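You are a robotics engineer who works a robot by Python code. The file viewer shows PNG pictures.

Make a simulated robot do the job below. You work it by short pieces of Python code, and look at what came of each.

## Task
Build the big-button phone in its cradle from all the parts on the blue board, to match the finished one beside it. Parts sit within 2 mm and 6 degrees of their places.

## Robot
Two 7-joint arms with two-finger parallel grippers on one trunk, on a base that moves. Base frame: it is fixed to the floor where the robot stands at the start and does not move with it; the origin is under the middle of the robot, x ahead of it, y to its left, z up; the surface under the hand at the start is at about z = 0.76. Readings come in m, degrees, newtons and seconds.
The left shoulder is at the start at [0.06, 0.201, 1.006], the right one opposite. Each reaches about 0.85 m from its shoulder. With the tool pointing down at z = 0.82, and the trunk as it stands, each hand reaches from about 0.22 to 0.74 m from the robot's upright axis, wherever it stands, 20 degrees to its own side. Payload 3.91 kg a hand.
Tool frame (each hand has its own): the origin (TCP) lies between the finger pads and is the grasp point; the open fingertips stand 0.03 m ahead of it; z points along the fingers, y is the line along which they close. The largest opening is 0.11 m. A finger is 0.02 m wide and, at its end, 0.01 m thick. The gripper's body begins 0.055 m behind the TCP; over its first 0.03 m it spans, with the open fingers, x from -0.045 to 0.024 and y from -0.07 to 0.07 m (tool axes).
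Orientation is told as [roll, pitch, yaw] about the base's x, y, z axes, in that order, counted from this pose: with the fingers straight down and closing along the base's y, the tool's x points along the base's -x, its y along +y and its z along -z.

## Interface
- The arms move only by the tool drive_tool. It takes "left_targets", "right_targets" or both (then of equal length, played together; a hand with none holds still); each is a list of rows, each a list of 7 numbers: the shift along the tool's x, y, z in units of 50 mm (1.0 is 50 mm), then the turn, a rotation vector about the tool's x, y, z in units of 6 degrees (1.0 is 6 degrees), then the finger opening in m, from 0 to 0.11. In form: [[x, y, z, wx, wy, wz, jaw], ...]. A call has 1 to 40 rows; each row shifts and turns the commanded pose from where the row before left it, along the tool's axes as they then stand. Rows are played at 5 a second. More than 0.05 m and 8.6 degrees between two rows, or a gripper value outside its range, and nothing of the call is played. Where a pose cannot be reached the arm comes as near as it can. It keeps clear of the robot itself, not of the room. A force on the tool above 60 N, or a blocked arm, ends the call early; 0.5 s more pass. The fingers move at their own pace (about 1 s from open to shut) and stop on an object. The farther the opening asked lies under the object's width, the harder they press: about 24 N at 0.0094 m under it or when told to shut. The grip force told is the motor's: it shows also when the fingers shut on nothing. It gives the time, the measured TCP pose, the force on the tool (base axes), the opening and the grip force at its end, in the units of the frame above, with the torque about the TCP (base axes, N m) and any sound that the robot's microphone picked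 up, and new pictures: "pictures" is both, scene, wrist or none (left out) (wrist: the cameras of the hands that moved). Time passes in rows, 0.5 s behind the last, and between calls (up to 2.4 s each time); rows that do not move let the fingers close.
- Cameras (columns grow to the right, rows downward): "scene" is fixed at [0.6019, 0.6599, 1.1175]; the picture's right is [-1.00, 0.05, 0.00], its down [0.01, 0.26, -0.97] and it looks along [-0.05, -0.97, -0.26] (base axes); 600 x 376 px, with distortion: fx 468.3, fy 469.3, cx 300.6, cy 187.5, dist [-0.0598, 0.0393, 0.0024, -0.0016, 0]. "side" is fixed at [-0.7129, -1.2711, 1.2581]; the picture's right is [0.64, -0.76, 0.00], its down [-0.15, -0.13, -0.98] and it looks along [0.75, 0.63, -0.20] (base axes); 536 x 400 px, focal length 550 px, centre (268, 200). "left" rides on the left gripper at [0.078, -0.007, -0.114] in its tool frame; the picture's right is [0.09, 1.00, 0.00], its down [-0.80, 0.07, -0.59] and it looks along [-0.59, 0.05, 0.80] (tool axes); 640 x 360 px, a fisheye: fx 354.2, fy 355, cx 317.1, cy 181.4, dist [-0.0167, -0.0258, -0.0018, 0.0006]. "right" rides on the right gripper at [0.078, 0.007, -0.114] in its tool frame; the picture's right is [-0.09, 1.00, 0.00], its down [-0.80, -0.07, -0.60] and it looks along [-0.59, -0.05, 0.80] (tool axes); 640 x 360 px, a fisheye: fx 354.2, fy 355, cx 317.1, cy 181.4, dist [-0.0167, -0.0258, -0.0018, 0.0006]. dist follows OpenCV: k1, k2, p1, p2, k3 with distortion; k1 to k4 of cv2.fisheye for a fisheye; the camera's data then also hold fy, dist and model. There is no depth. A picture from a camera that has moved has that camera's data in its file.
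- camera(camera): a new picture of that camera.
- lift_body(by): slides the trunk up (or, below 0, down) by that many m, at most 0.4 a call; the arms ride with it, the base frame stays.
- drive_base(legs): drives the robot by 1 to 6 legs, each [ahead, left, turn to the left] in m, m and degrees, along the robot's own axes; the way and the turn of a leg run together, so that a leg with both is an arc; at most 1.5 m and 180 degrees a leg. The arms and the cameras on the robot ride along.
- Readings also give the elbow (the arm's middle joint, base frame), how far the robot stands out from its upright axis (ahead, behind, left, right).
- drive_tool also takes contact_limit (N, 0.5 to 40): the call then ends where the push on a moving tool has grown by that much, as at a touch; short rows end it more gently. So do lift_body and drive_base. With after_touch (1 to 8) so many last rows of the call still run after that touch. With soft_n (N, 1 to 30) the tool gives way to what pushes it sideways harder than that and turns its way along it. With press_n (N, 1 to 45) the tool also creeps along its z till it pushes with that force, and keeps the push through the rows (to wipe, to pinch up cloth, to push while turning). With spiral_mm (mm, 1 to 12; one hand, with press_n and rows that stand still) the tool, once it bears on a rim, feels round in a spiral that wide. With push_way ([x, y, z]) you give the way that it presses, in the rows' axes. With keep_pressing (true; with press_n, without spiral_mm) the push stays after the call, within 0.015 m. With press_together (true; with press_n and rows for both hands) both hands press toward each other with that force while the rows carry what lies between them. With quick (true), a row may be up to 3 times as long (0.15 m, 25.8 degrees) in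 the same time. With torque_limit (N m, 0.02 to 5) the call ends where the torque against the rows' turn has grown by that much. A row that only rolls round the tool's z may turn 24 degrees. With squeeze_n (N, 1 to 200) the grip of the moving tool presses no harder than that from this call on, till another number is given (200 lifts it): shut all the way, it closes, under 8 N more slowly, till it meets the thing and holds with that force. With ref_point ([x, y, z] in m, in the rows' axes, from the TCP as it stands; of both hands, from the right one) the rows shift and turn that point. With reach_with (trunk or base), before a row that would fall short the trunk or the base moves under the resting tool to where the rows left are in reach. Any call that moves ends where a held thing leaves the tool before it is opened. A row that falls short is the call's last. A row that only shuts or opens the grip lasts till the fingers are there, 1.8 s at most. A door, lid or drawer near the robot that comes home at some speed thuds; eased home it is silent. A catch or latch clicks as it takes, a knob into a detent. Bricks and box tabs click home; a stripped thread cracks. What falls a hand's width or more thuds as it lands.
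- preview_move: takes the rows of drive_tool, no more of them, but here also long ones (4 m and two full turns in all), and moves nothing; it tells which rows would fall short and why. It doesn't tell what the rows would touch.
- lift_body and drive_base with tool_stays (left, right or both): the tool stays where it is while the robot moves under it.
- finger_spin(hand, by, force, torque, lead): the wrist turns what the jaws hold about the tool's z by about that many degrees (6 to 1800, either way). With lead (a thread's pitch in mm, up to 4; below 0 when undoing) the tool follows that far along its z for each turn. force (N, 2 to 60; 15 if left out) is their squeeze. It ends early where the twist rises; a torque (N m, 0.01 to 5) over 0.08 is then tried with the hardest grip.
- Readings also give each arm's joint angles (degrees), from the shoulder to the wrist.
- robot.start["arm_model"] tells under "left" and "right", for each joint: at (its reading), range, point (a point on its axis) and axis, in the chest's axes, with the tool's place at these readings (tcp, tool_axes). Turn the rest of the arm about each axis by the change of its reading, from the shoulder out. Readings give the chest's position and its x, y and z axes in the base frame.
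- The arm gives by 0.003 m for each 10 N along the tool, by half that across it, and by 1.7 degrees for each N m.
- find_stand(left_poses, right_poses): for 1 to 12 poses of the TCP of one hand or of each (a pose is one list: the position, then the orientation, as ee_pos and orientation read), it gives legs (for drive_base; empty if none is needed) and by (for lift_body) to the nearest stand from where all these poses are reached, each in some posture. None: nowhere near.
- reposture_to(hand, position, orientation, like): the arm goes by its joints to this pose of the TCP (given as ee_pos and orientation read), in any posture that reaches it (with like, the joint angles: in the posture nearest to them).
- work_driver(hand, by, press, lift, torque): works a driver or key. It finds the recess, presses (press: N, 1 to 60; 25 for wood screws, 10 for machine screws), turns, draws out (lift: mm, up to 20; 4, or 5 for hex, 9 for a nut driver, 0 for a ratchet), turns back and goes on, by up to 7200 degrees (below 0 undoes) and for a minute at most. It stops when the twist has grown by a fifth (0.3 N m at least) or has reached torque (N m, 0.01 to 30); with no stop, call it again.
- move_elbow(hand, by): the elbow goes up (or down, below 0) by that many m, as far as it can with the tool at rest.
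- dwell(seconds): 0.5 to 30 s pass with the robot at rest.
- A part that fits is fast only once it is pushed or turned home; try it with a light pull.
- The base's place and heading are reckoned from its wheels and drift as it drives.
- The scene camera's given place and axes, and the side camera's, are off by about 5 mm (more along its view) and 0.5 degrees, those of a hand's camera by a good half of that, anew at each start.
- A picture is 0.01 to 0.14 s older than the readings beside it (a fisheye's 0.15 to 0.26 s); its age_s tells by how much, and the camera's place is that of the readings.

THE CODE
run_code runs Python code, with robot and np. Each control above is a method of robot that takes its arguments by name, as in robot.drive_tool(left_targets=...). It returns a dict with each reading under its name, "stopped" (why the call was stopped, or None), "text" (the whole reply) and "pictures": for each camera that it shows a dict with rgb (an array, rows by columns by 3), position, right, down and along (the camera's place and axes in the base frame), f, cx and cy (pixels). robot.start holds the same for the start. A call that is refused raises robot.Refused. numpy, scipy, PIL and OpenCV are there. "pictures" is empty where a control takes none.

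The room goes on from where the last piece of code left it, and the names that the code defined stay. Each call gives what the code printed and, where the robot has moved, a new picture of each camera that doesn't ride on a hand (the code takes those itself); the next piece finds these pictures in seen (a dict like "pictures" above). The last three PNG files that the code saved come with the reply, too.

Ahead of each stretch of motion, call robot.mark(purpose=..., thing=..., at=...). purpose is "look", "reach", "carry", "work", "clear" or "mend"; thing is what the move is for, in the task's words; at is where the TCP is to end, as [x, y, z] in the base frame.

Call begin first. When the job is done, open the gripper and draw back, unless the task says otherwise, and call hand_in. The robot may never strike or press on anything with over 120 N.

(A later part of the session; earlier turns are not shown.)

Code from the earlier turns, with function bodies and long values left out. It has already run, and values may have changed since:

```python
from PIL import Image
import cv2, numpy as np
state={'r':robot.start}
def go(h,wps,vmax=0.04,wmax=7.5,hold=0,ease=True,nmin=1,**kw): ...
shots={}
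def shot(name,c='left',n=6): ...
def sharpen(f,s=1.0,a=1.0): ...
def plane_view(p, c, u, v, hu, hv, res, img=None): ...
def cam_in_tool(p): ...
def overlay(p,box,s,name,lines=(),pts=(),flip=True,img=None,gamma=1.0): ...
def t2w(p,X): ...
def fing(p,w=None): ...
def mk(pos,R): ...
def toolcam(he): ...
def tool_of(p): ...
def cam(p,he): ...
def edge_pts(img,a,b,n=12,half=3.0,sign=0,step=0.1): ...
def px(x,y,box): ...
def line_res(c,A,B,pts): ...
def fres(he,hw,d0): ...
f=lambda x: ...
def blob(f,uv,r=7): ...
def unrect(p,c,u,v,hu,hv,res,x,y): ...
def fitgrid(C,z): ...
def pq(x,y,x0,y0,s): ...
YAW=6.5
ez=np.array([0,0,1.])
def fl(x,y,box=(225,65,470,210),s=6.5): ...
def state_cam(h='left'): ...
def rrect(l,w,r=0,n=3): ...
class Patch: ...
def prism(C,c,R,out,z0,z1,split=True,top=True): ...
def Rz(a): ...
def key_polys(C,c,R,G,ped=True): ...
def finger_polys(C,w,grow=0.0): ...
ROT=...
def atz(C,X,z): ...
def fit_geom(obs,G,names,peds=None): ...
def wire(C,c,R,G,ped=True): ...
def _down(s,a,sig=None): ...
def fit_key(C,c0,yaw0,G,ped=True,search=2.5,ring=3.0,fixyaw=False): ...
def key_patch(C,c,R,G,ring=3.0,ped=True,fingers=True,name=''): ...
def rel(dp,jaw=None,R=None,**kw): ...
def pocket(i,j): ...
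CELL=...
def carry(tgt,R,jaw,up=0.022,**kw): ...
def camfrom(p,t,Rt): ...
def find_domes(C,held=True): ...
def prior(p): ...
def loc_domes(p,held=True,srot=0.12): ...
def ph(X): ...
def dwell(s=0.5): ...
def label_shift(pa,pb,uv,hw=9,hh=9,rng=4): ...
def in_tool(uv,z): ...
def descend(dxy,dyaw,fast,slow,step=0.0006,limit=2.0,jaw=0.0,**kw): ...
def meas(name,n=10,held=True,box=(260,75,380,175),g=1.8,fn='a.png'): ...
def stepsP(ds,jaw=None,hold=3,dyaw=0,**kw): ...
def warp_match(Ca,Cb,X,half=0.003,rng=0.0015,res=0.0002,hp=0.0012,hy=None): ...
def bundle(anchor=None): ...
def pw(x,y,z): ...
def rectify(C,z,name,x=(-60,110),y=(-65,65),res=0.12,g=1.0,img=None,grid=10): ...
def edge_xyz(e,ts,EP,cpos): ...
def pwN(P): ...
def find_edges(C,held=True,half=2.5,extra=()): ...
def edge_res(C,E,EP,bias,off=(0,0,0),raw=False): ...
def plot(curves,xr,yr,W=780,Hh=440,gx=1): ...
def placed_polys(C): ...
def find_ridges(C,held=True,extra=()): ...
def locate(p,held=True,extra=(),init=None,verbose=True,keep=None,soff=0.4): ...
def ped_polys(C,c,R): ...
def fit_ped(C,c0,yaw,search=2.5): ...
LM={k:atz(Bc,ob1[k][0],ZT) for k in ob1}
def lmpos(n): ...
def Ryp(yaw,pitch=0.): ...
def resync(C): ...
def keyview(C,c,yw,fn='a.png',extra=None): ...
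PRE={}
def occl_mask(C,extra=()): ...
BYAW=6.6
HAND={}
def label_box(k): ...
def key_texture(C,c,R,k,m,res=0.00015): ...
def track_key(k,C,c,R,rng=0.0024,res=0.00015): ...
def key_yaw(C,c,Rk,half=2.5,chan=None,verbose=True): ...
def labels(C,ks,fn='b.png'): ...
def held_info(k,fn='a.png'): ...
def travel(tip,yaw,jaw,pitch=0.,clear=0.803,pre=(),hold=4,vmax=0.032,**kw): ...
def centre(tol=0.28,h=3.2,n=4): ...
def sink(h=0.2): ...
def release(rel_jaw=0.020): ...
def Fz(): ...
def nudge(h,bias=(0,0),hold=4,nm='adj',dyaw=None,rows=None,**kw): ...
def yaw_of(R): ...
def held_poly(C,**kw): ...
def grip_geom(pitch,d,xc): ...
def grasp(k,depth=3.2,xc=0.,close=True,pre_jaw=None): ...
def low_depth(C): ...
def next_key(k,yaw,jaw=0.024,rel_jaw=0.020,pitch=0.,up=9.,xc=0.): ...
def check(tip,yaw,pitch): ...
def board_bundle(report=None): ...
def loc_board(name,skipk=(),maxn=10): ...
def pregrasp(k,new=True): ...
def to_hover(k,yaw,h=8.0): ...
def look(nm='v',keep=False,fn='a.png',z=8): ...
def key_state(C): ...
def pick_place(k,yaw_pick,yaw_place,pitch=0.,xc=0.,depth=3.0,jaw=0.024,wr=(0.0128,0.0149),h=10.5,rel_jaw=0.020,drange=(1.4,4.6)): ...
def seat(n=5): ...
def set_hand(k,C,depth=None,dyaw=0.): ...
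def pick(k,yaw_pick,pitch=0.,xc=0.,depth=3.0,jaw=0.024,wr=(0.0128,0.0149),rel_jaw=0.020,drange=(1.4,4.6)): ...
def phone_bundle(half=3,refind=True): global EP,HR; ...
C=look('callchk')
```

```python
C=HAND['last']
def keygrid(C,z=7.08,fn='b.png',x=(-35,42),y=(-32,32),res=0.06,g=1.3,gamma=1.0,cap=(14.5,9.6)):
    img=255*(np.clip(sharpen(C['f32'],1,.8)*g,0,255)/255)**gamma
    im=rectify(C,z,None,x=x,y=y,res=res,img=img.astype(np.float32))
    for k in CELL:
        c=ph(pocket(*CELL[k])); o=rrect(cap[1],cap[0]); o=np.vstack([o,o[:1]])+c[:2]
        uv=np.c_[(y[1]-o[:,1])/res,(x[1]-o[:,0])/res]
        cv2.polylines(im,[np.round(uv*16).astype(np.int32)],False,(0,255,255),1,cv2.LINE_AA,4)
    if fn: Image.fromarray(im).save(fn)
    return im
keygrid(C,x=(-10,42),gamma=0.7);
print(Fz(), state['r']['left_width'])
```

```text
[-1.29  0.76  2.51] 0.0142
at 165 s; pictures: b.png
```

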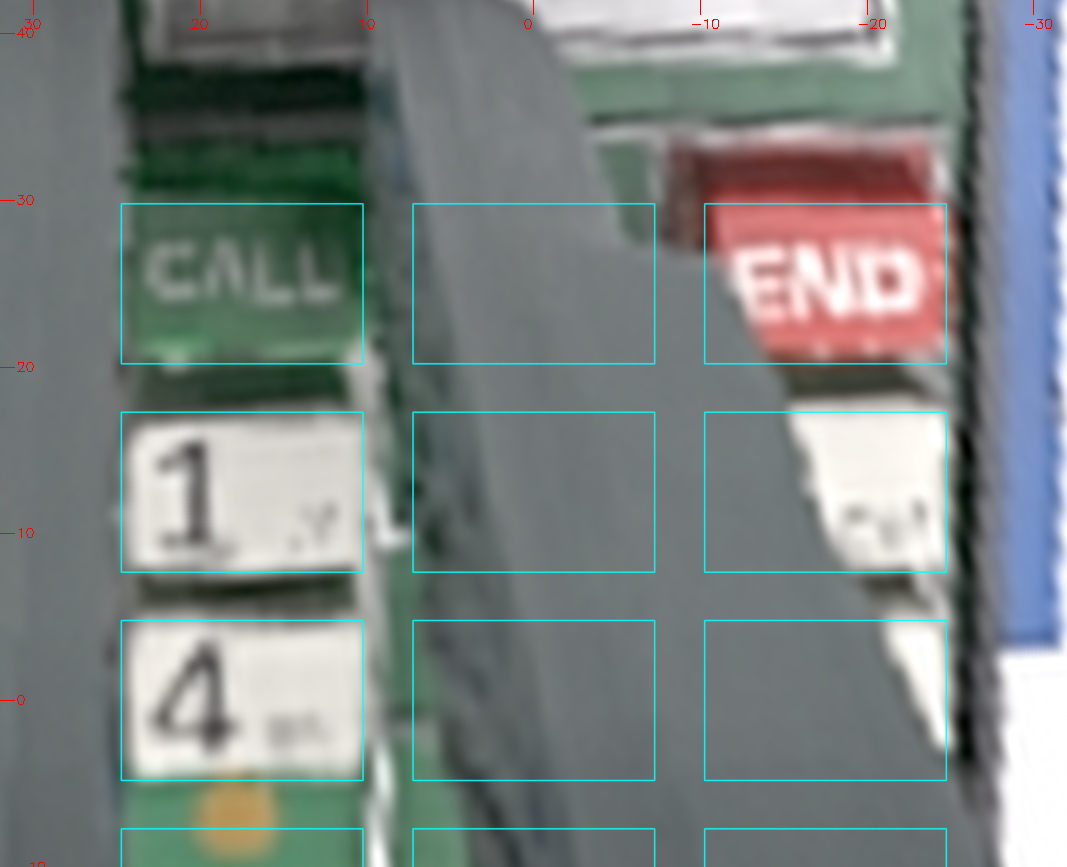

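```python
C=next_key('7',BYAW-180,jaw=0.024,pitch=25.,xc=3.2,rel_jaw=0.020)
xoff,dc=grip_geom(25,-9,3.2); e=PRE['7'][1]-t2w(C,[0,0,.03])[0]+Rz(BYAW-180)@[xoff/1e3,0,0]-ez*dc/1e3
print('err',e*1e3)
Image.fromarray(np.uint8(np.clip(cv2.resize(C['f32'],None,fx=2.5,fy=2.5,interpolation=cv2.INTER_CUBIC)*1.2,0,255))).save('full.png')
```

```text
t 169.4 stop None pos [0.6433, -0.241, 0.8177] ori [0.1, 25.0, -173.7] F [-0.5, 0.9, -0.3] w 0.0243 g 0.0 q [10.9, 49.1, 16.6, 88.7, -69.3, 34.3, -124.0]
    ["left joints allow a turn about the tool's z of: [50.0, -360.0]"]
    err mm [-2.1  0.2 -2. ] deg [-0.09 -0.01 -0.34]
  board: ['7', 'MENU', 'p#'] worst px 0.4 vs read [-0.4 -2.5  0.6  0.   0.   0. ] mean [ 0.1 -0.9  0.9] sd [0.37 0.33 0.33] dzp 6.72
  key 7 rel tips (phone axes) [ -3.12   0.73 -11.26] yaws [187.  186.2 185.3 188.  187.5] tool [   0.05   25.   -173.73] fit 12.3
err [2.4627 1.0257 1.8866]
at 169 s; pictures: scene, side, a.png, full.png
```

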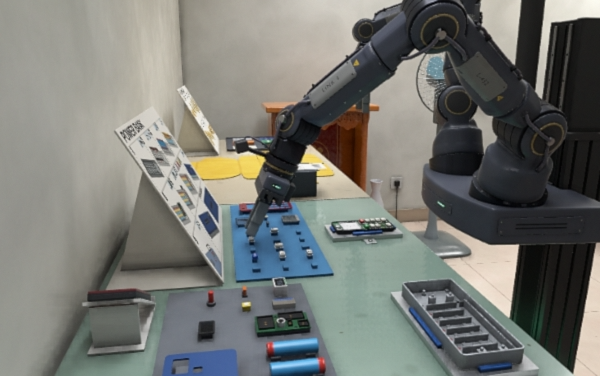

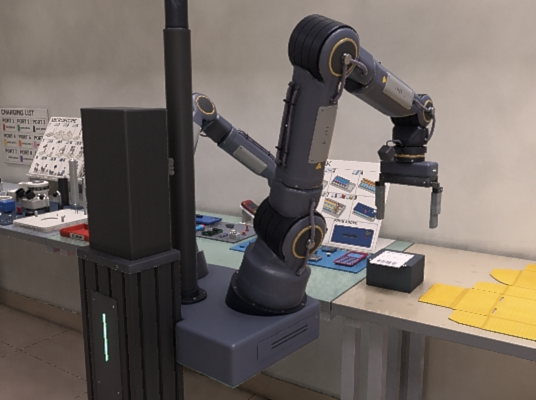

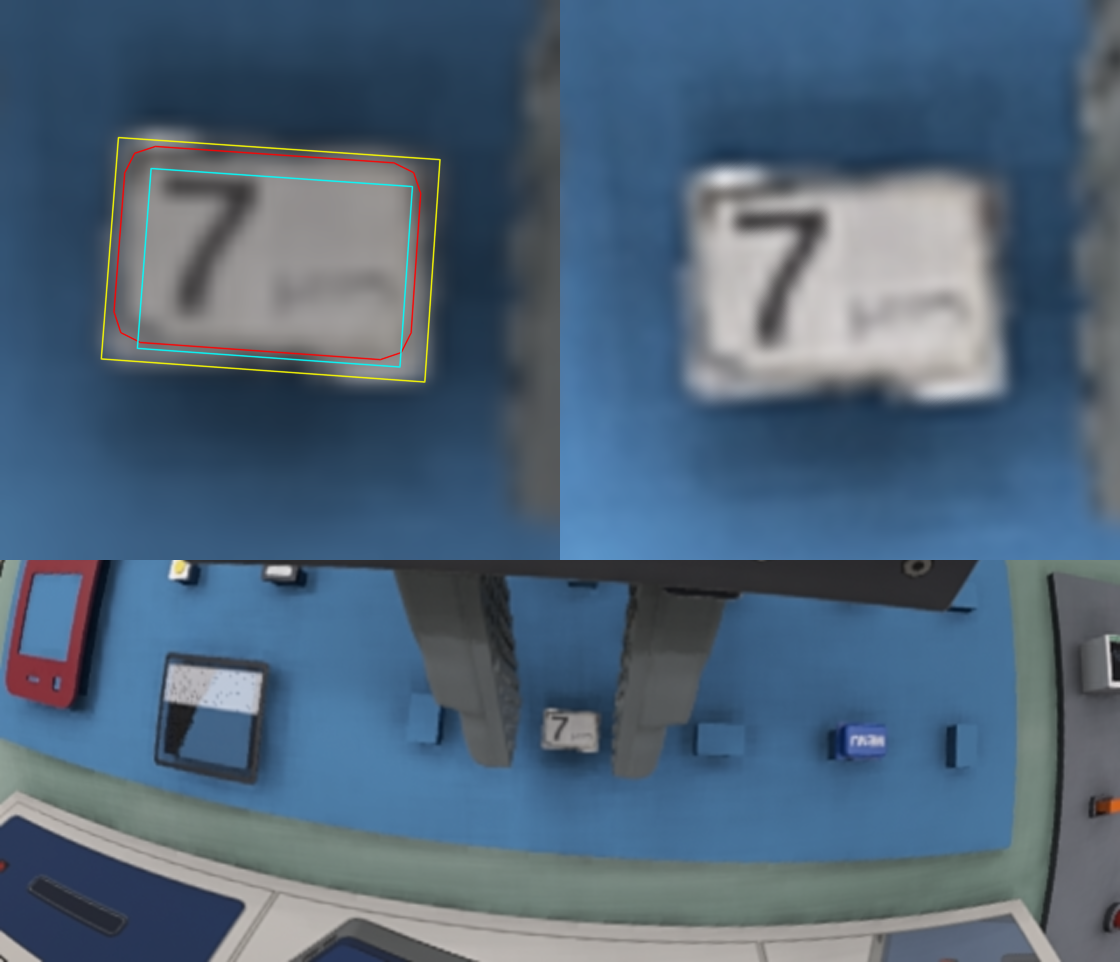

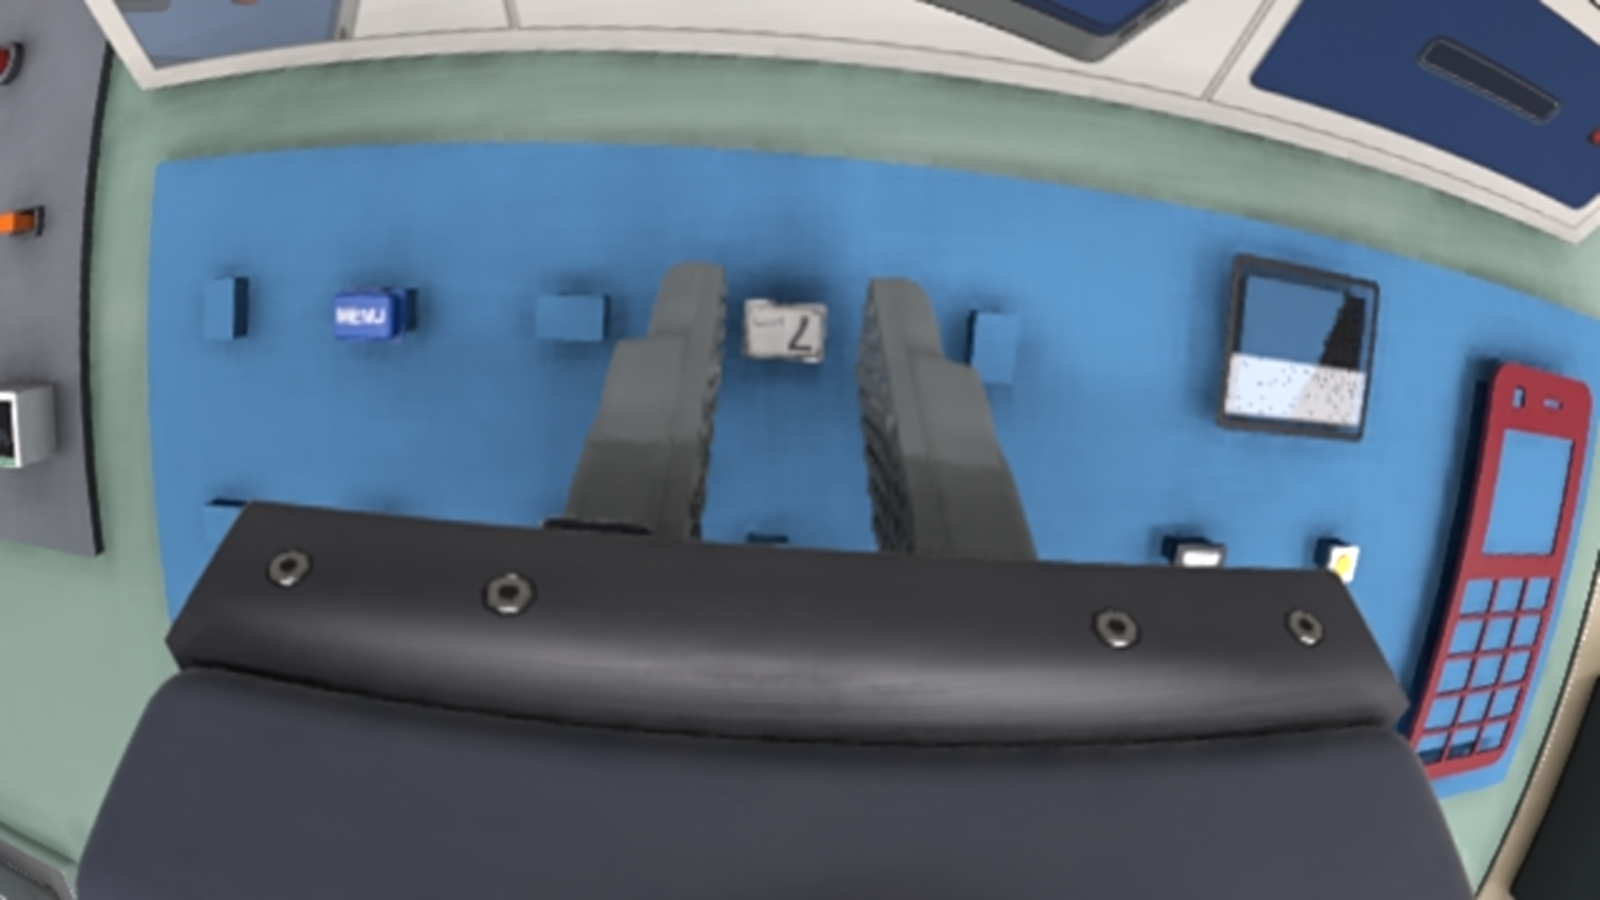

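```python
grasp('7',depth=3.4,xc=3.0); C=held_info('7',fn='b.png')
print(state['r']['left_width'],state['r']['left_contact_force'])
```

```text
t 171.7 stop None pos [0.6484, -0.2402, 0.8077] ori [0.0, 25.1, -173.4] F [0.5, -0.2, 0.0] w 0.0139 g 7.0 q [10.6, 50.7, 15.8, 87.6, -70.0, 33.8, -123.1]
    ["left joints allow a turn about the tool's z of: [50.0, -360.0]"]
    err mm [ 2.6  1.6 -0.2] deg [ 0.01 -0.1  -0.36]
  board: ['p9', 'MENU', 'p#'] worst px 0.9 vs read [-0.2 -2.   0.8  0.   0.  -0.1] mean [ 0.1 -1.   0.9] sd [0.37 0.34 0.27] dzp 6.79
  in hand: top centre [-7.62 -0.08 27.98] raw y -0.02 depth 2.75 corners along [-16.6   1.1] ncc 0.95 moved [-0.18 -0.57  0.  ] yaw -173.43
0.0139 [0.5, -0.2, 0.0]
at 172 s; pictures: scene, side, b.png
```

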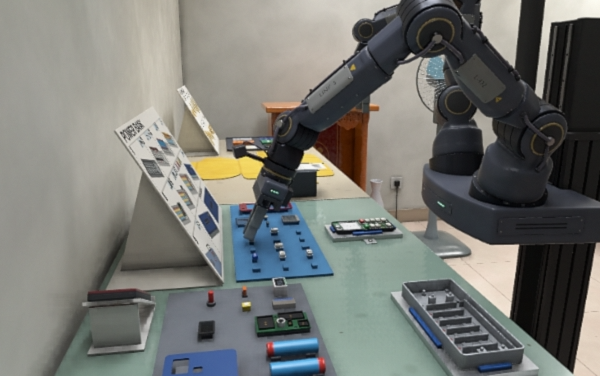

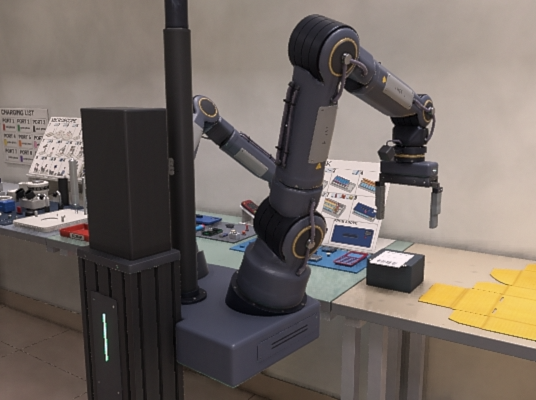

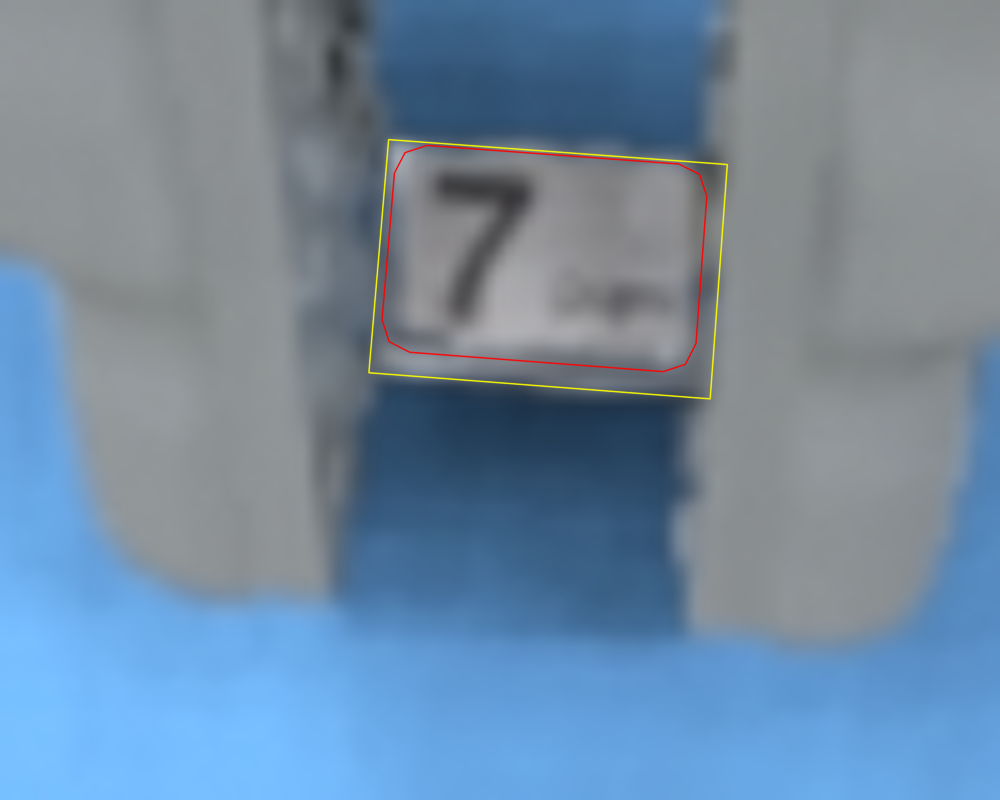

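```python
C=to_hover('7',YAW,h=11.5)
keygrid(C,x=(-40,42),res=0.08);
```

```text
t 177.9 stop None pos [0.3763, -0.2871, 0.8229] ori [-0.5, 25.1, 6.1] F [-0.1, 0.1, -0.4] w 0.0139 g 7.4 q [-7.7, 39.0, -4.5, 110.3, -12.6, 57.7, 23.7]
    ["left joints allow a turn about the tool's z of: [240.0, -220.0]"]
    err mm [ 1.2  3.3 -2.4] deg [-0.46  0.05 -0.16]
  loc: domes 0 (0.00) edges 10 (0.07) ridges 1 (0.08) sd [0.14 0.16 0.22] vs read [-0.2 -0.   0.9  0.1  0.  -0.1] off [-0.57  0.34  0.18] tips [-18.38  20.03  17.72] ori [-0.43 25.03  5.98]
  key 7 bottom vs pocket [ 2.06  2.34 10.02] yaw err -0.31 slip [ 0.18 -0.02] ncc 0.93
at 178 s; pictures: scene, side, a.png, b.png
```

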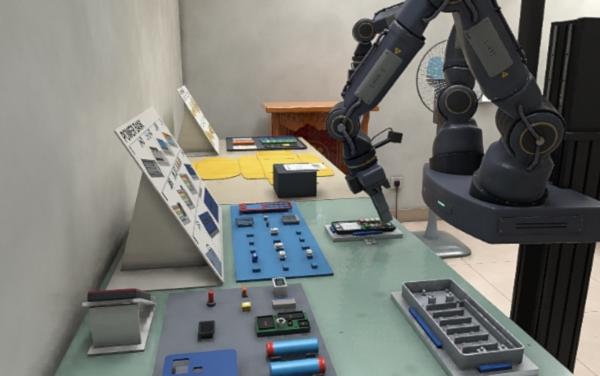

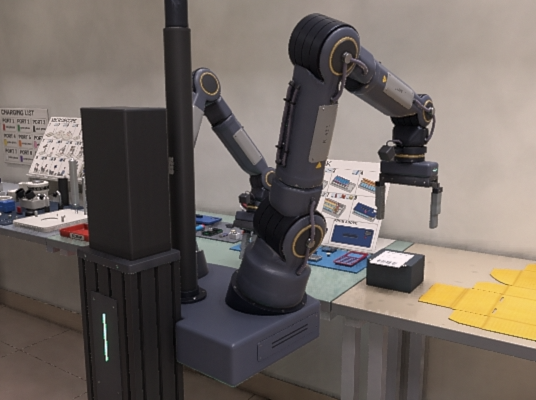

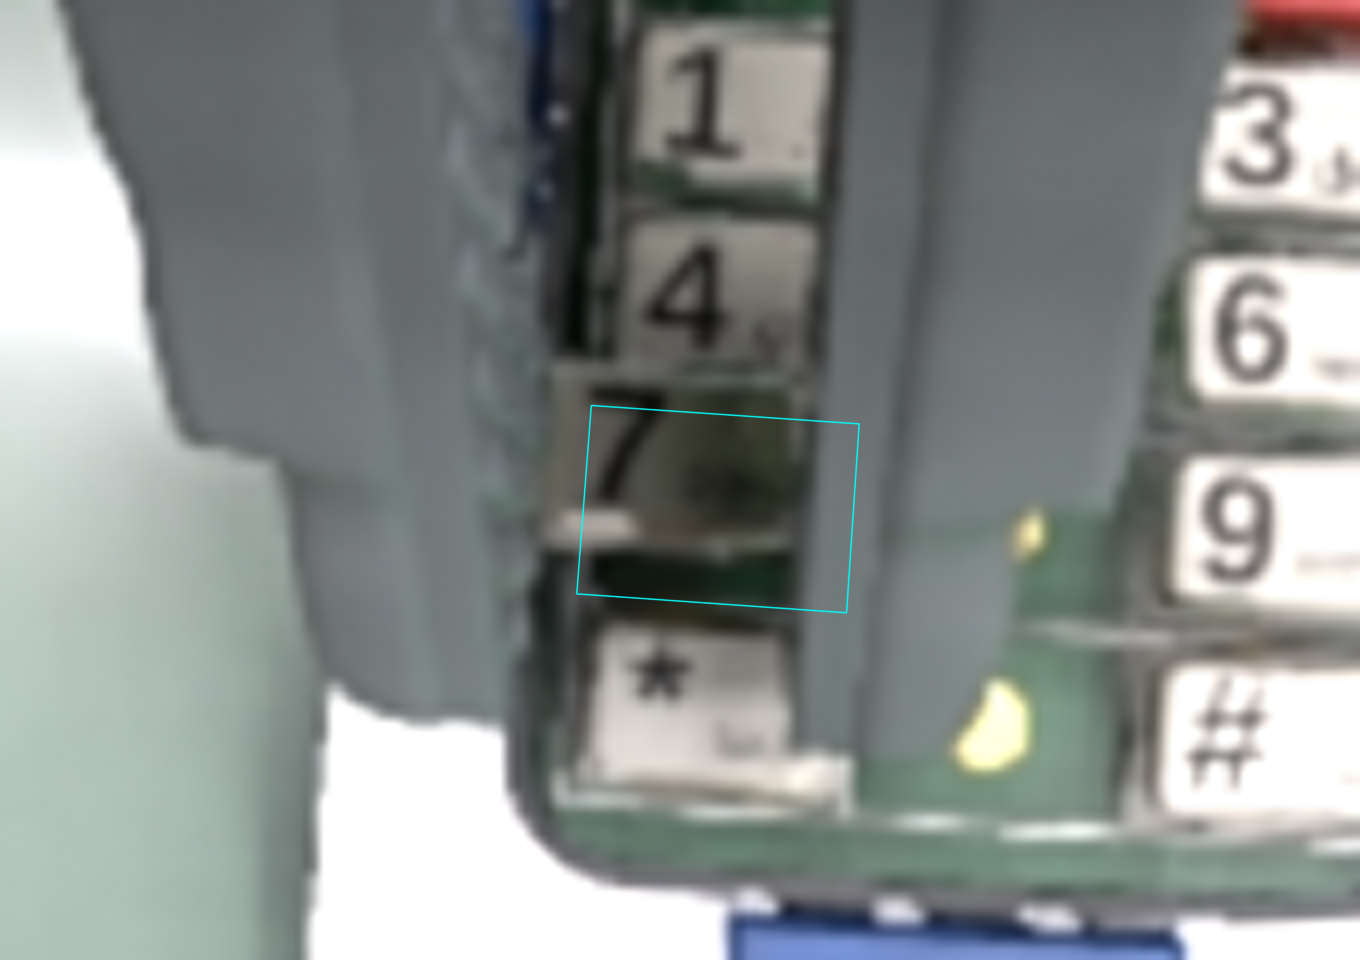

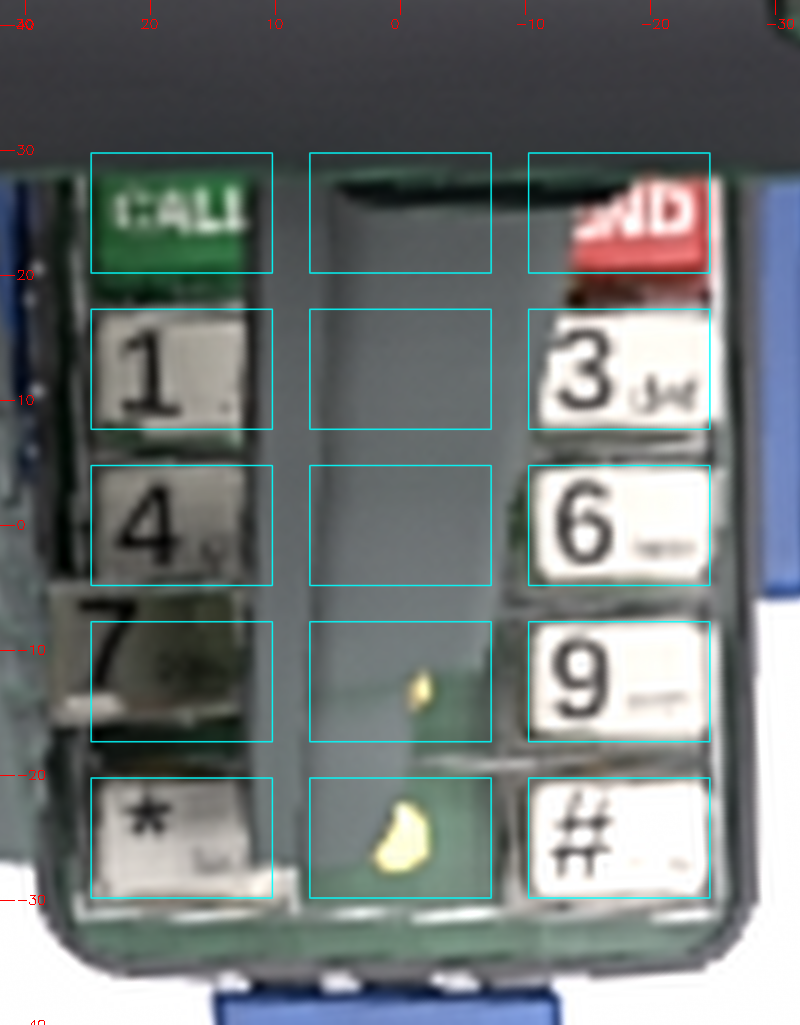

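```python
d=HAND['d']; dz=3.0-d[2]; g=0.65
nudge(3.0,bias=tuple(d[:2]*(1-g)),rows=[(-d[0]*g,-d[1]*g,dz*0.3),(0,0,dz*0.7)])
keygrid(HAND['last'],x=(-40,32),res=0.07);
```

```text
t 179.2 F [ 0.27  0.27 -0.12] w 0.0139  []
  loc: domes 0 (0.00) edges 10 (0.09) ridges 1 (0.14) sd [0.12 0.17 0.22] vs read [-0.1 -0.2  0.3  0.1  0.  -0.2] off [-0.52  0.58  0.15] tips [-20.22  18.33  11.23] ori [-0.36 25.07  6.  ]
  key 7 bottom vs pocket [0.21 0.66 3.53] yaw err -0.31 slip [ 0.17 -0.01] ncc 0.94
  asked [-1.34 -1.52 -7.02] err [-0.52 -0.16  0.53]
at 179 s; pictures: scene, side, a.png, b.png
```

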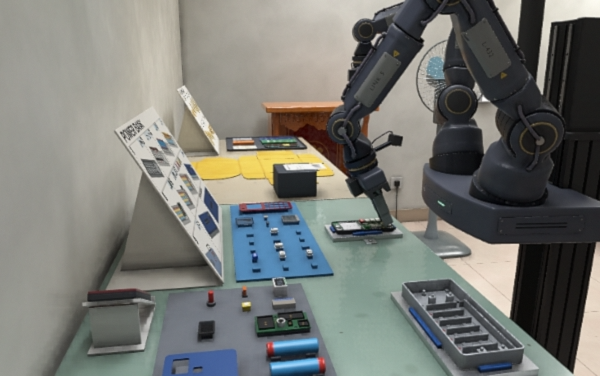

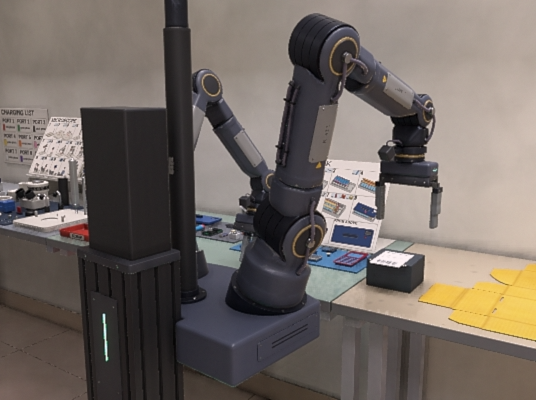

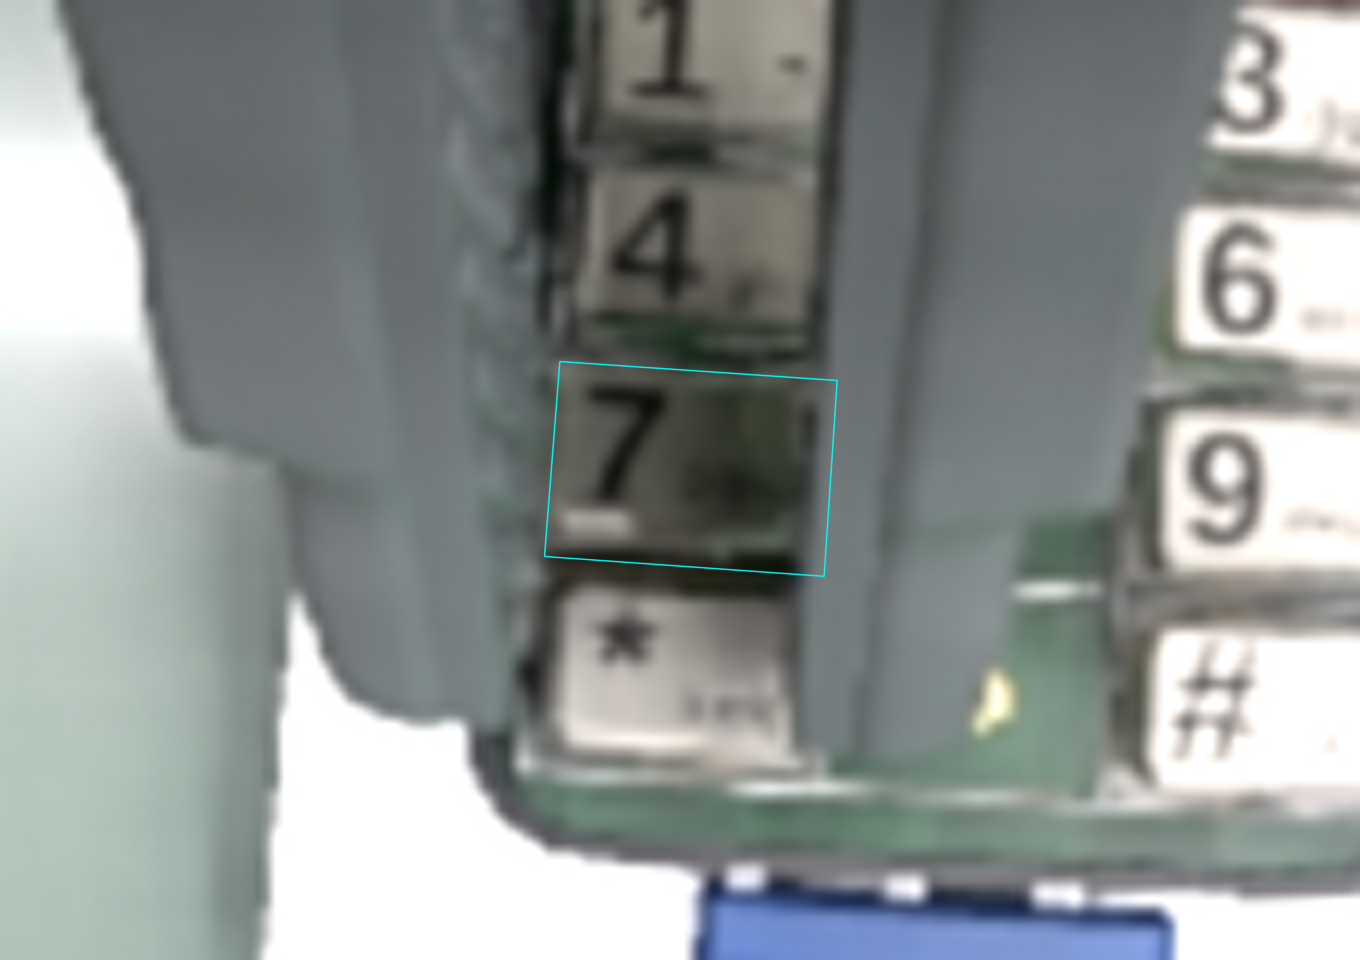

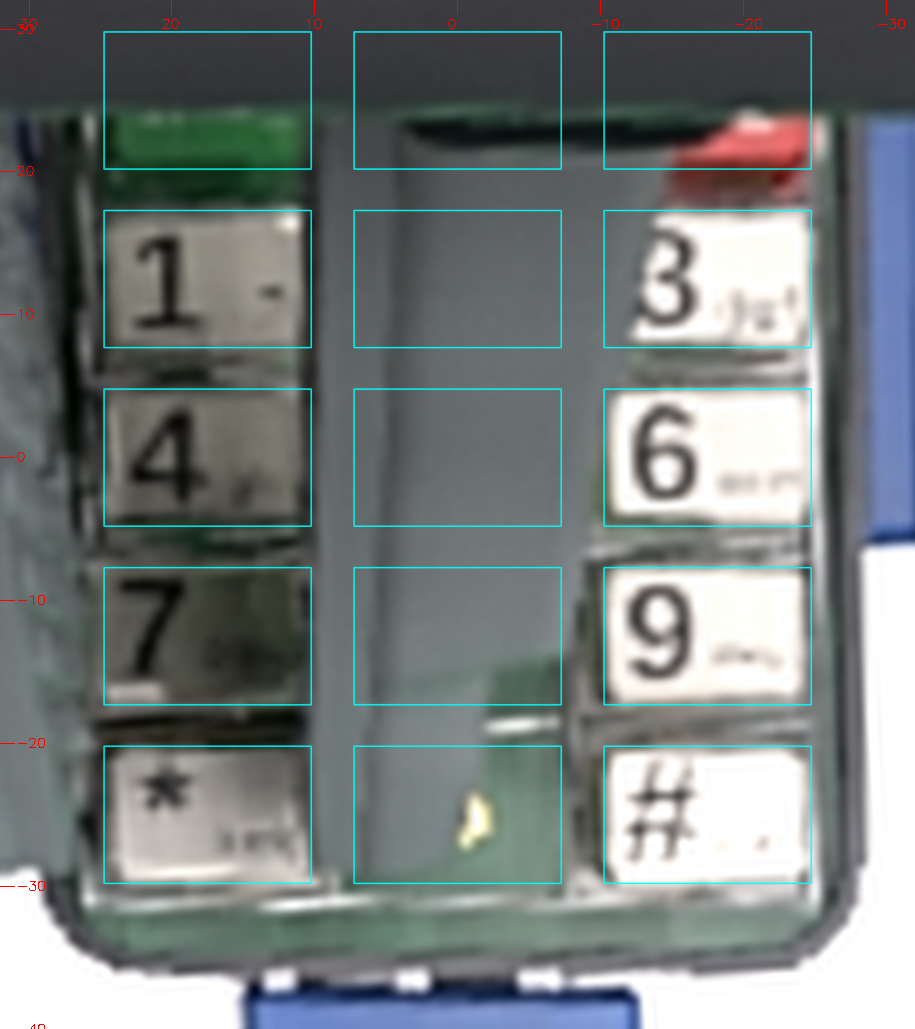

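```python
nudge(-0.1,bias=(0.05,0.0))
keygrid(HAND['last'],x=(-40,32),res=0.07);
```

```text
t 180.3 F [-0.17  1.17  0.71] w 0.0139  []
  loc: domes 0 (0.00) edges 10 (0.09) ridges 1 (0.22) sd [0.13 0.14 0.19] vs read [ 0.6 -0.6  0.6  0.  -0.1 -0.1] off [-0.52  0.66  0.17] tips [-20.48  17.46   8.18] ori [-0.34 24.95  5.98]
  key 7 bottom vs pocket [-0.06 -0.19  0.5 ] yaw err -0.35 slip [0.15 0.01] ncc 0.96
  asked [-0.16 -0.66 -3.63] err [-0.11 -0.19  0.6 ]
at 180 s; pictures: scene, side, a.png, b.png
```

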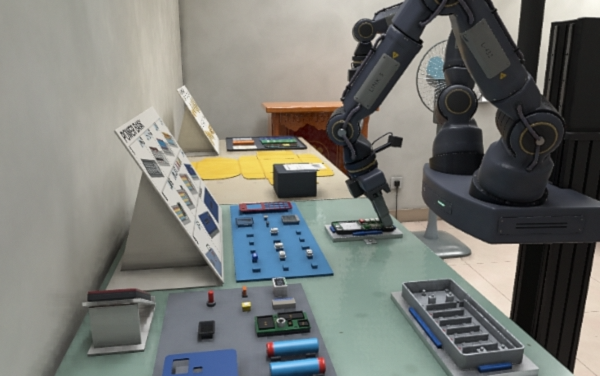

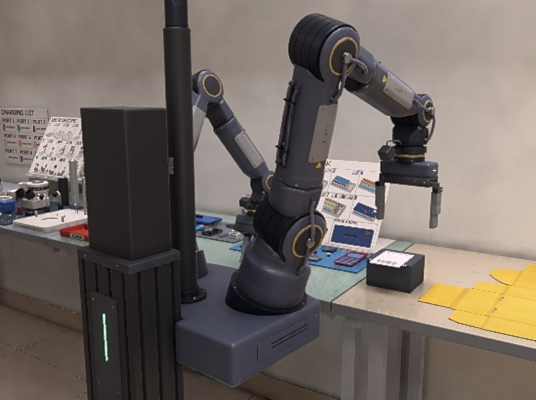

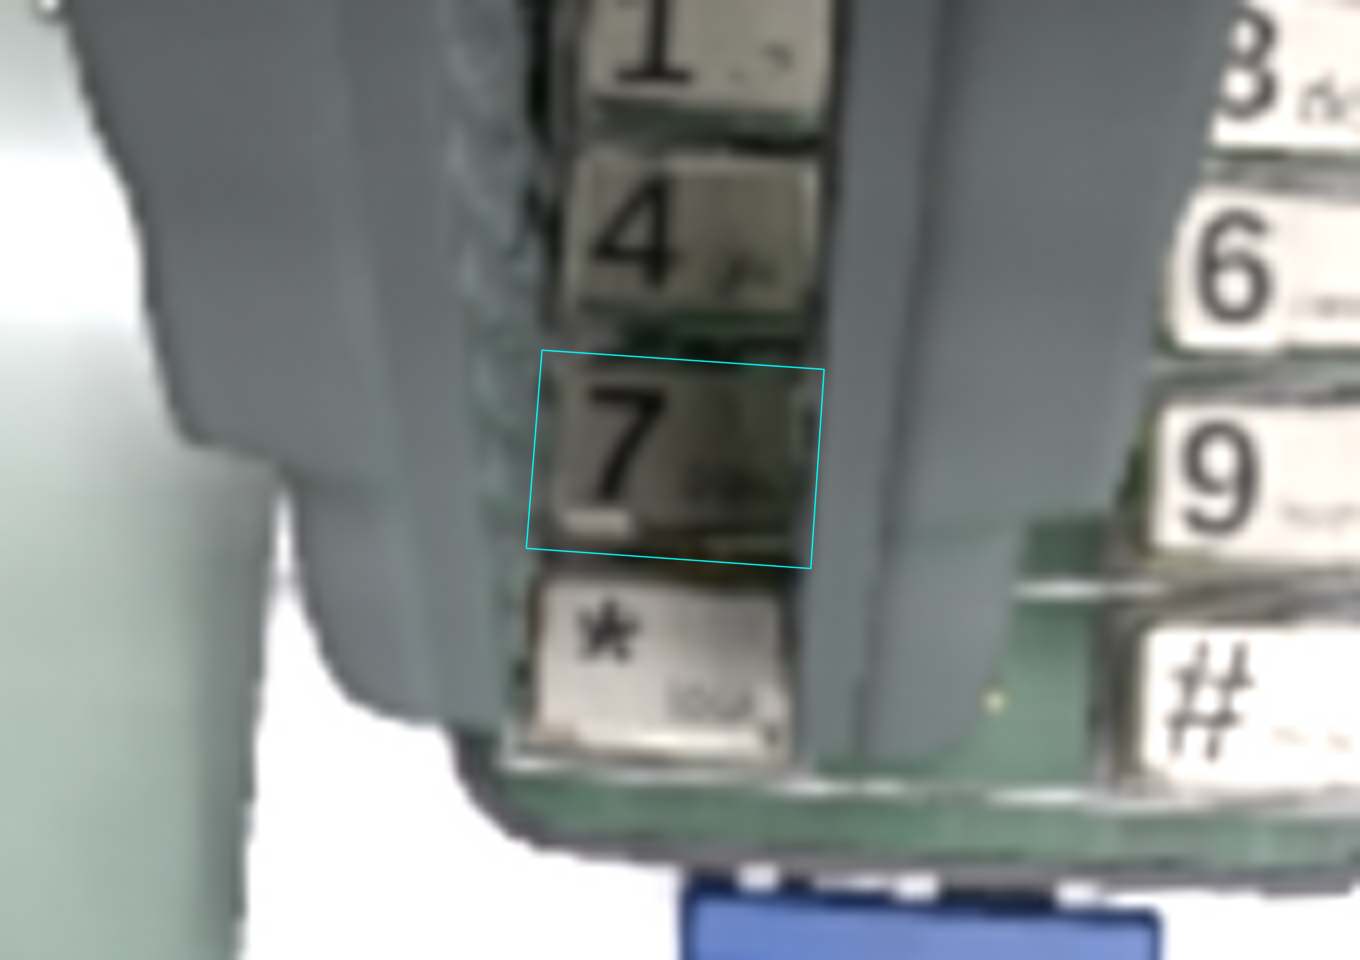

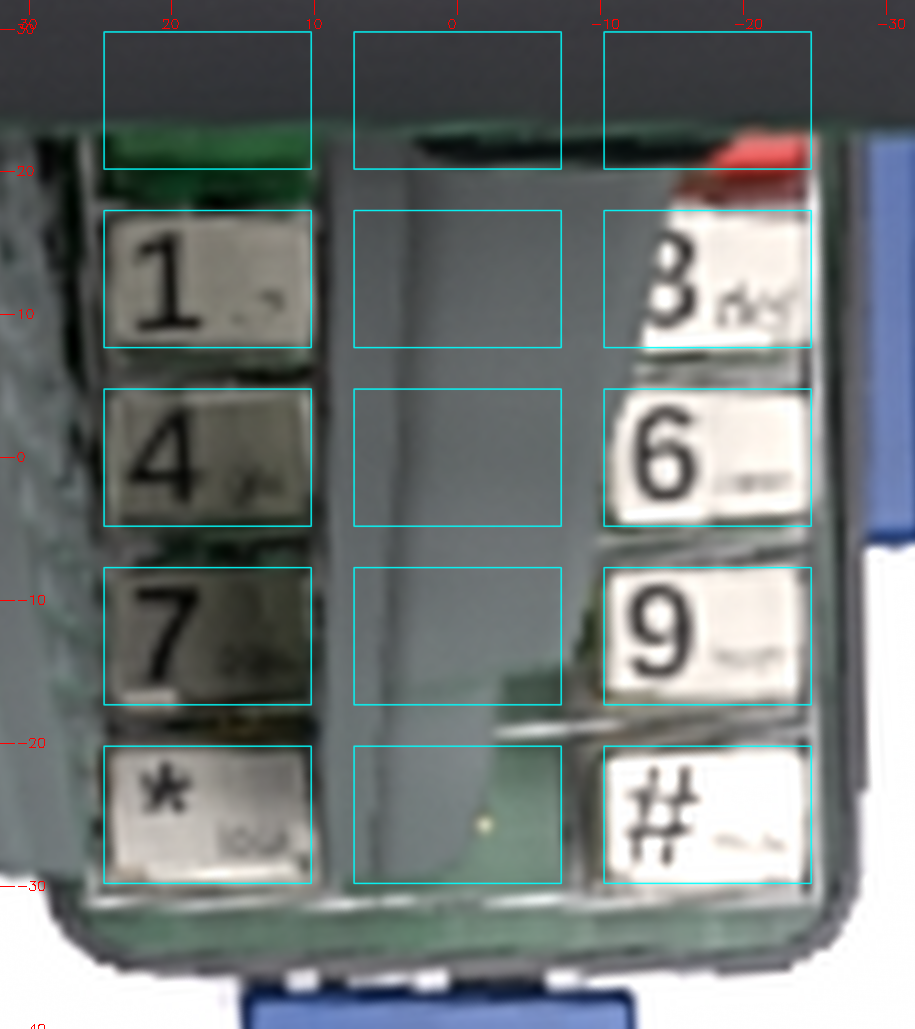

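```python
print({k:(np.round(LM[k],4),ROT[k]) for k in ['5','0','MENU','2','8']})
C=next_key('5',BYAW,jaw=0.020,pitch=20.,xc=3.5,rel_jaw=0.020)
xoff,dc=grip_geom(20,-9,3.5); e=PRE['5'][1]-t2w(C,[0,0,.03])[0]+Rz(BYAW)@[xoff/1e3,0,0]-ez*dc/1e3
print('err',e*1e3)
```

```text
{'5': (array([ 0.597 , -0.2039,  0.78  ]), -90), '0': (array([ 0.6058, -0.2904,  0.78  ]), -90), 'MENU': (array([ 0.6417, -0.1533,  0.78  ]), 0), '2': (array([ 0.5398, -0.1656,  0.78  ]), 0), '8': (array([ 0.5911, -0.1596,  0.78  ]), 0)}
t 185.2 stop None pos [0.6026, -0.2047, 0.8188] ori [0.1, 20.2, 6.3] F [1.0, -0.2, -0.5] w 0.0199 g 0.1 q [2.2, 62.6, -5.9, 52.2, -13.3, 84.2, 7.9]
    ["left joints allow a turn about the tool's z of: [190.0, -180.0]"]
    err mm [ 1.2 -2.  -1.1] deg [ 0.07  0.21 -0.33]
  board: ['5', '8', '2', '0', 'p1', 'pCALL', 'p6'] worst px 0.5 vs read [ 1.  -1.2  0.8 -0.  -0.  -0. ] mean [ 0.1 -1.   0.9] sd [0.31 0.32 0.21] dzp 6.79
  key 5 rel tips (phone axes) [  3.93   1.75 -12.03] yaws [-83.4 -82.  -82.1 -84.6 -82.4 -82.3 -81.7] tool [ 0.01 20.1   6.23] fit 11.8
err [-1.9642  1.5296  0.3216]
at 185 s; pictures: scene, side, a.png
```

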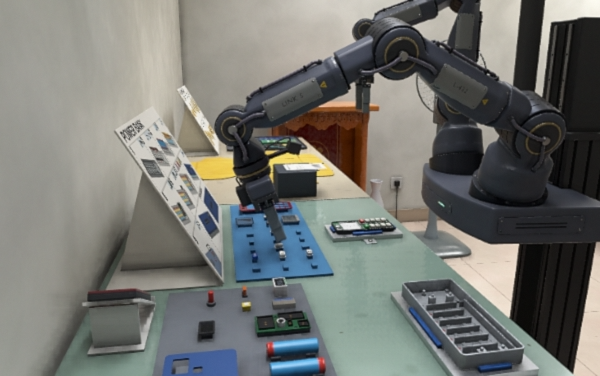

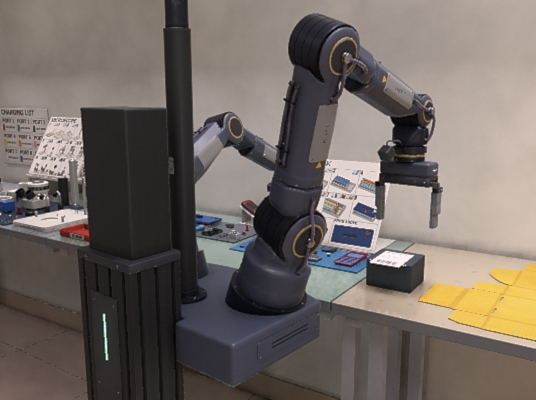

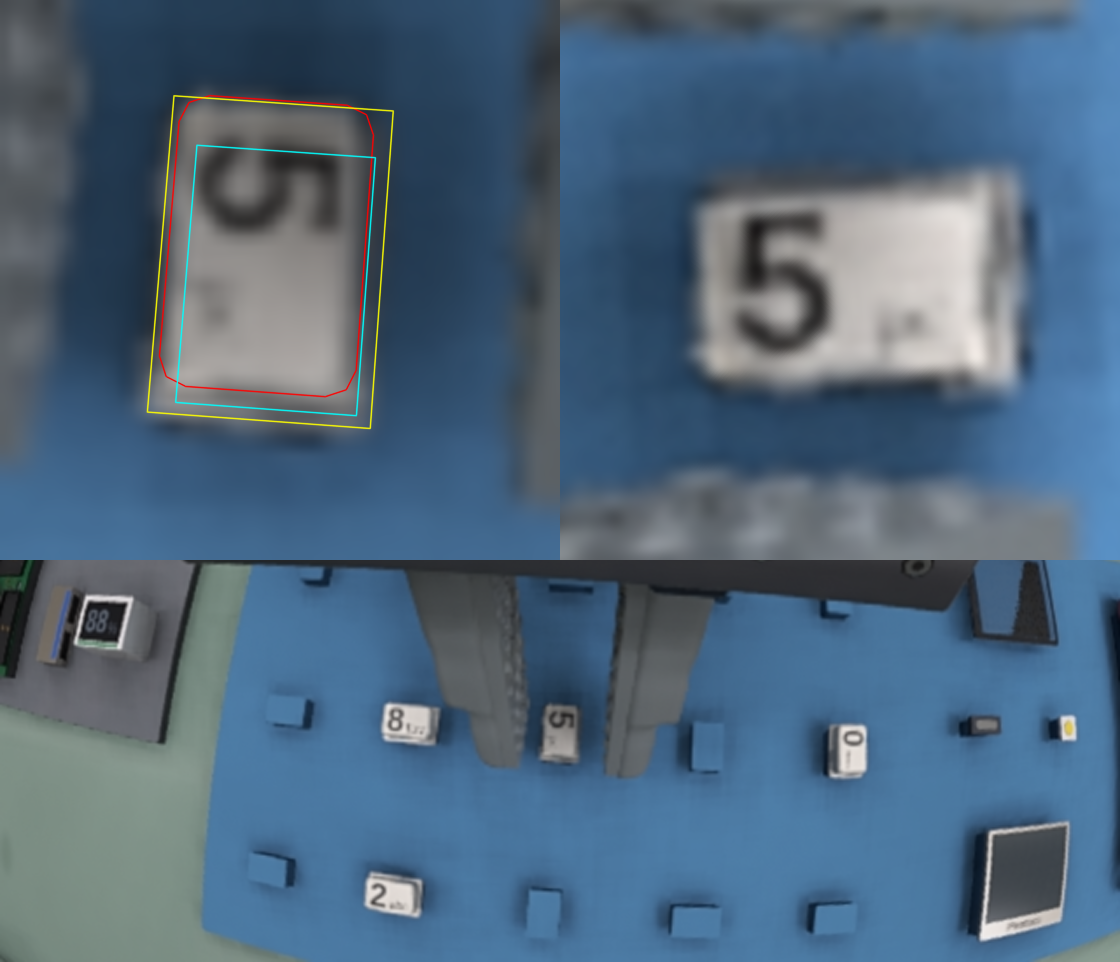

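```python
grasp('5',depth=3.5,xc=3.3); C=held_info('5',fn='c.png')
w=state['r']['left_width']; print(w,state['r']['left_contact_force'])
if 2.0<HAND['depth']<4.6 and 0.008<w<0.0102:
    C=to_hover('5',YAW+90,h=11.0)
    keygrid(C,x=(-40,45),res=0.08);
```

```text
t 187.4 stop None pos [0.6005, -0.2005, 0.8074] ori [0.0, 20.1, 6.9] F [0.5, -0.3, 0.4] w 0.0085 g 15.5 q [2.7, 63.0, -6.1, 53.4, -13.2, 82.5, 8.1]
    ["left joints allow a turn about the tool's z of: [190.0, -180.0]"]
    err mm [-1.   3.  -0.6] deg [-0.01  0.1  -0.07]
  board: ['8', '2', 'p1', '0', 'p6', 'pCALL'] worst px 0.1 vs read [ 0.5 -1.4  0.6  0.  -0.  -0.1] mean [ 0.1 -1.   0.9] sd [0.3  0.31 0.19] dzp 6.80
  in hand: top centre [-6.37 -0.13 28.15] raw y -0.19 depth 2.91 corners along [-15.8   2.6] ncc 0.90 moved [-0.19  0.95  0.  ] yaw 6.74
0.0085 [0.5, -0.3, 0.4]
t 191.5 stop None pos [0.3842, -0.3022, 0.8245] ori [-0.1, 20.0, 96.5] F [-0.5, -0.5, 0.0] w 0.0085 g 15.4 q [-11.3, 28.2, -15.7, 128.0, 18.8, 23.3, 76.7]
    ["left joints allow a turn about the tool's z of: [330.0, -140.0]"]
    err mm [ 0.1  1.2 -0.3] deg [ 0.01 -0.09 -0.11]
  loc: domes 0 (0.00) edges 20 (0.21) ridges 2 (0.22) sd [0.11 0.11 0.12] vs read [-0.3 -0.8  0.1  0.  -0.1 -0. ] off [-0.72  0.48  0.08] tips [ 0.3  -6.08 17.67] ori [-0.19 19.97 96.44]
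  key 5 bottom vs pocket [ 0.4   0.49 10.93] yaw err -0.13 slip [-0.05 -0.05] ncc 0.93
at 192 s; pictures: scene, side, c.png, a.png, b.png
```

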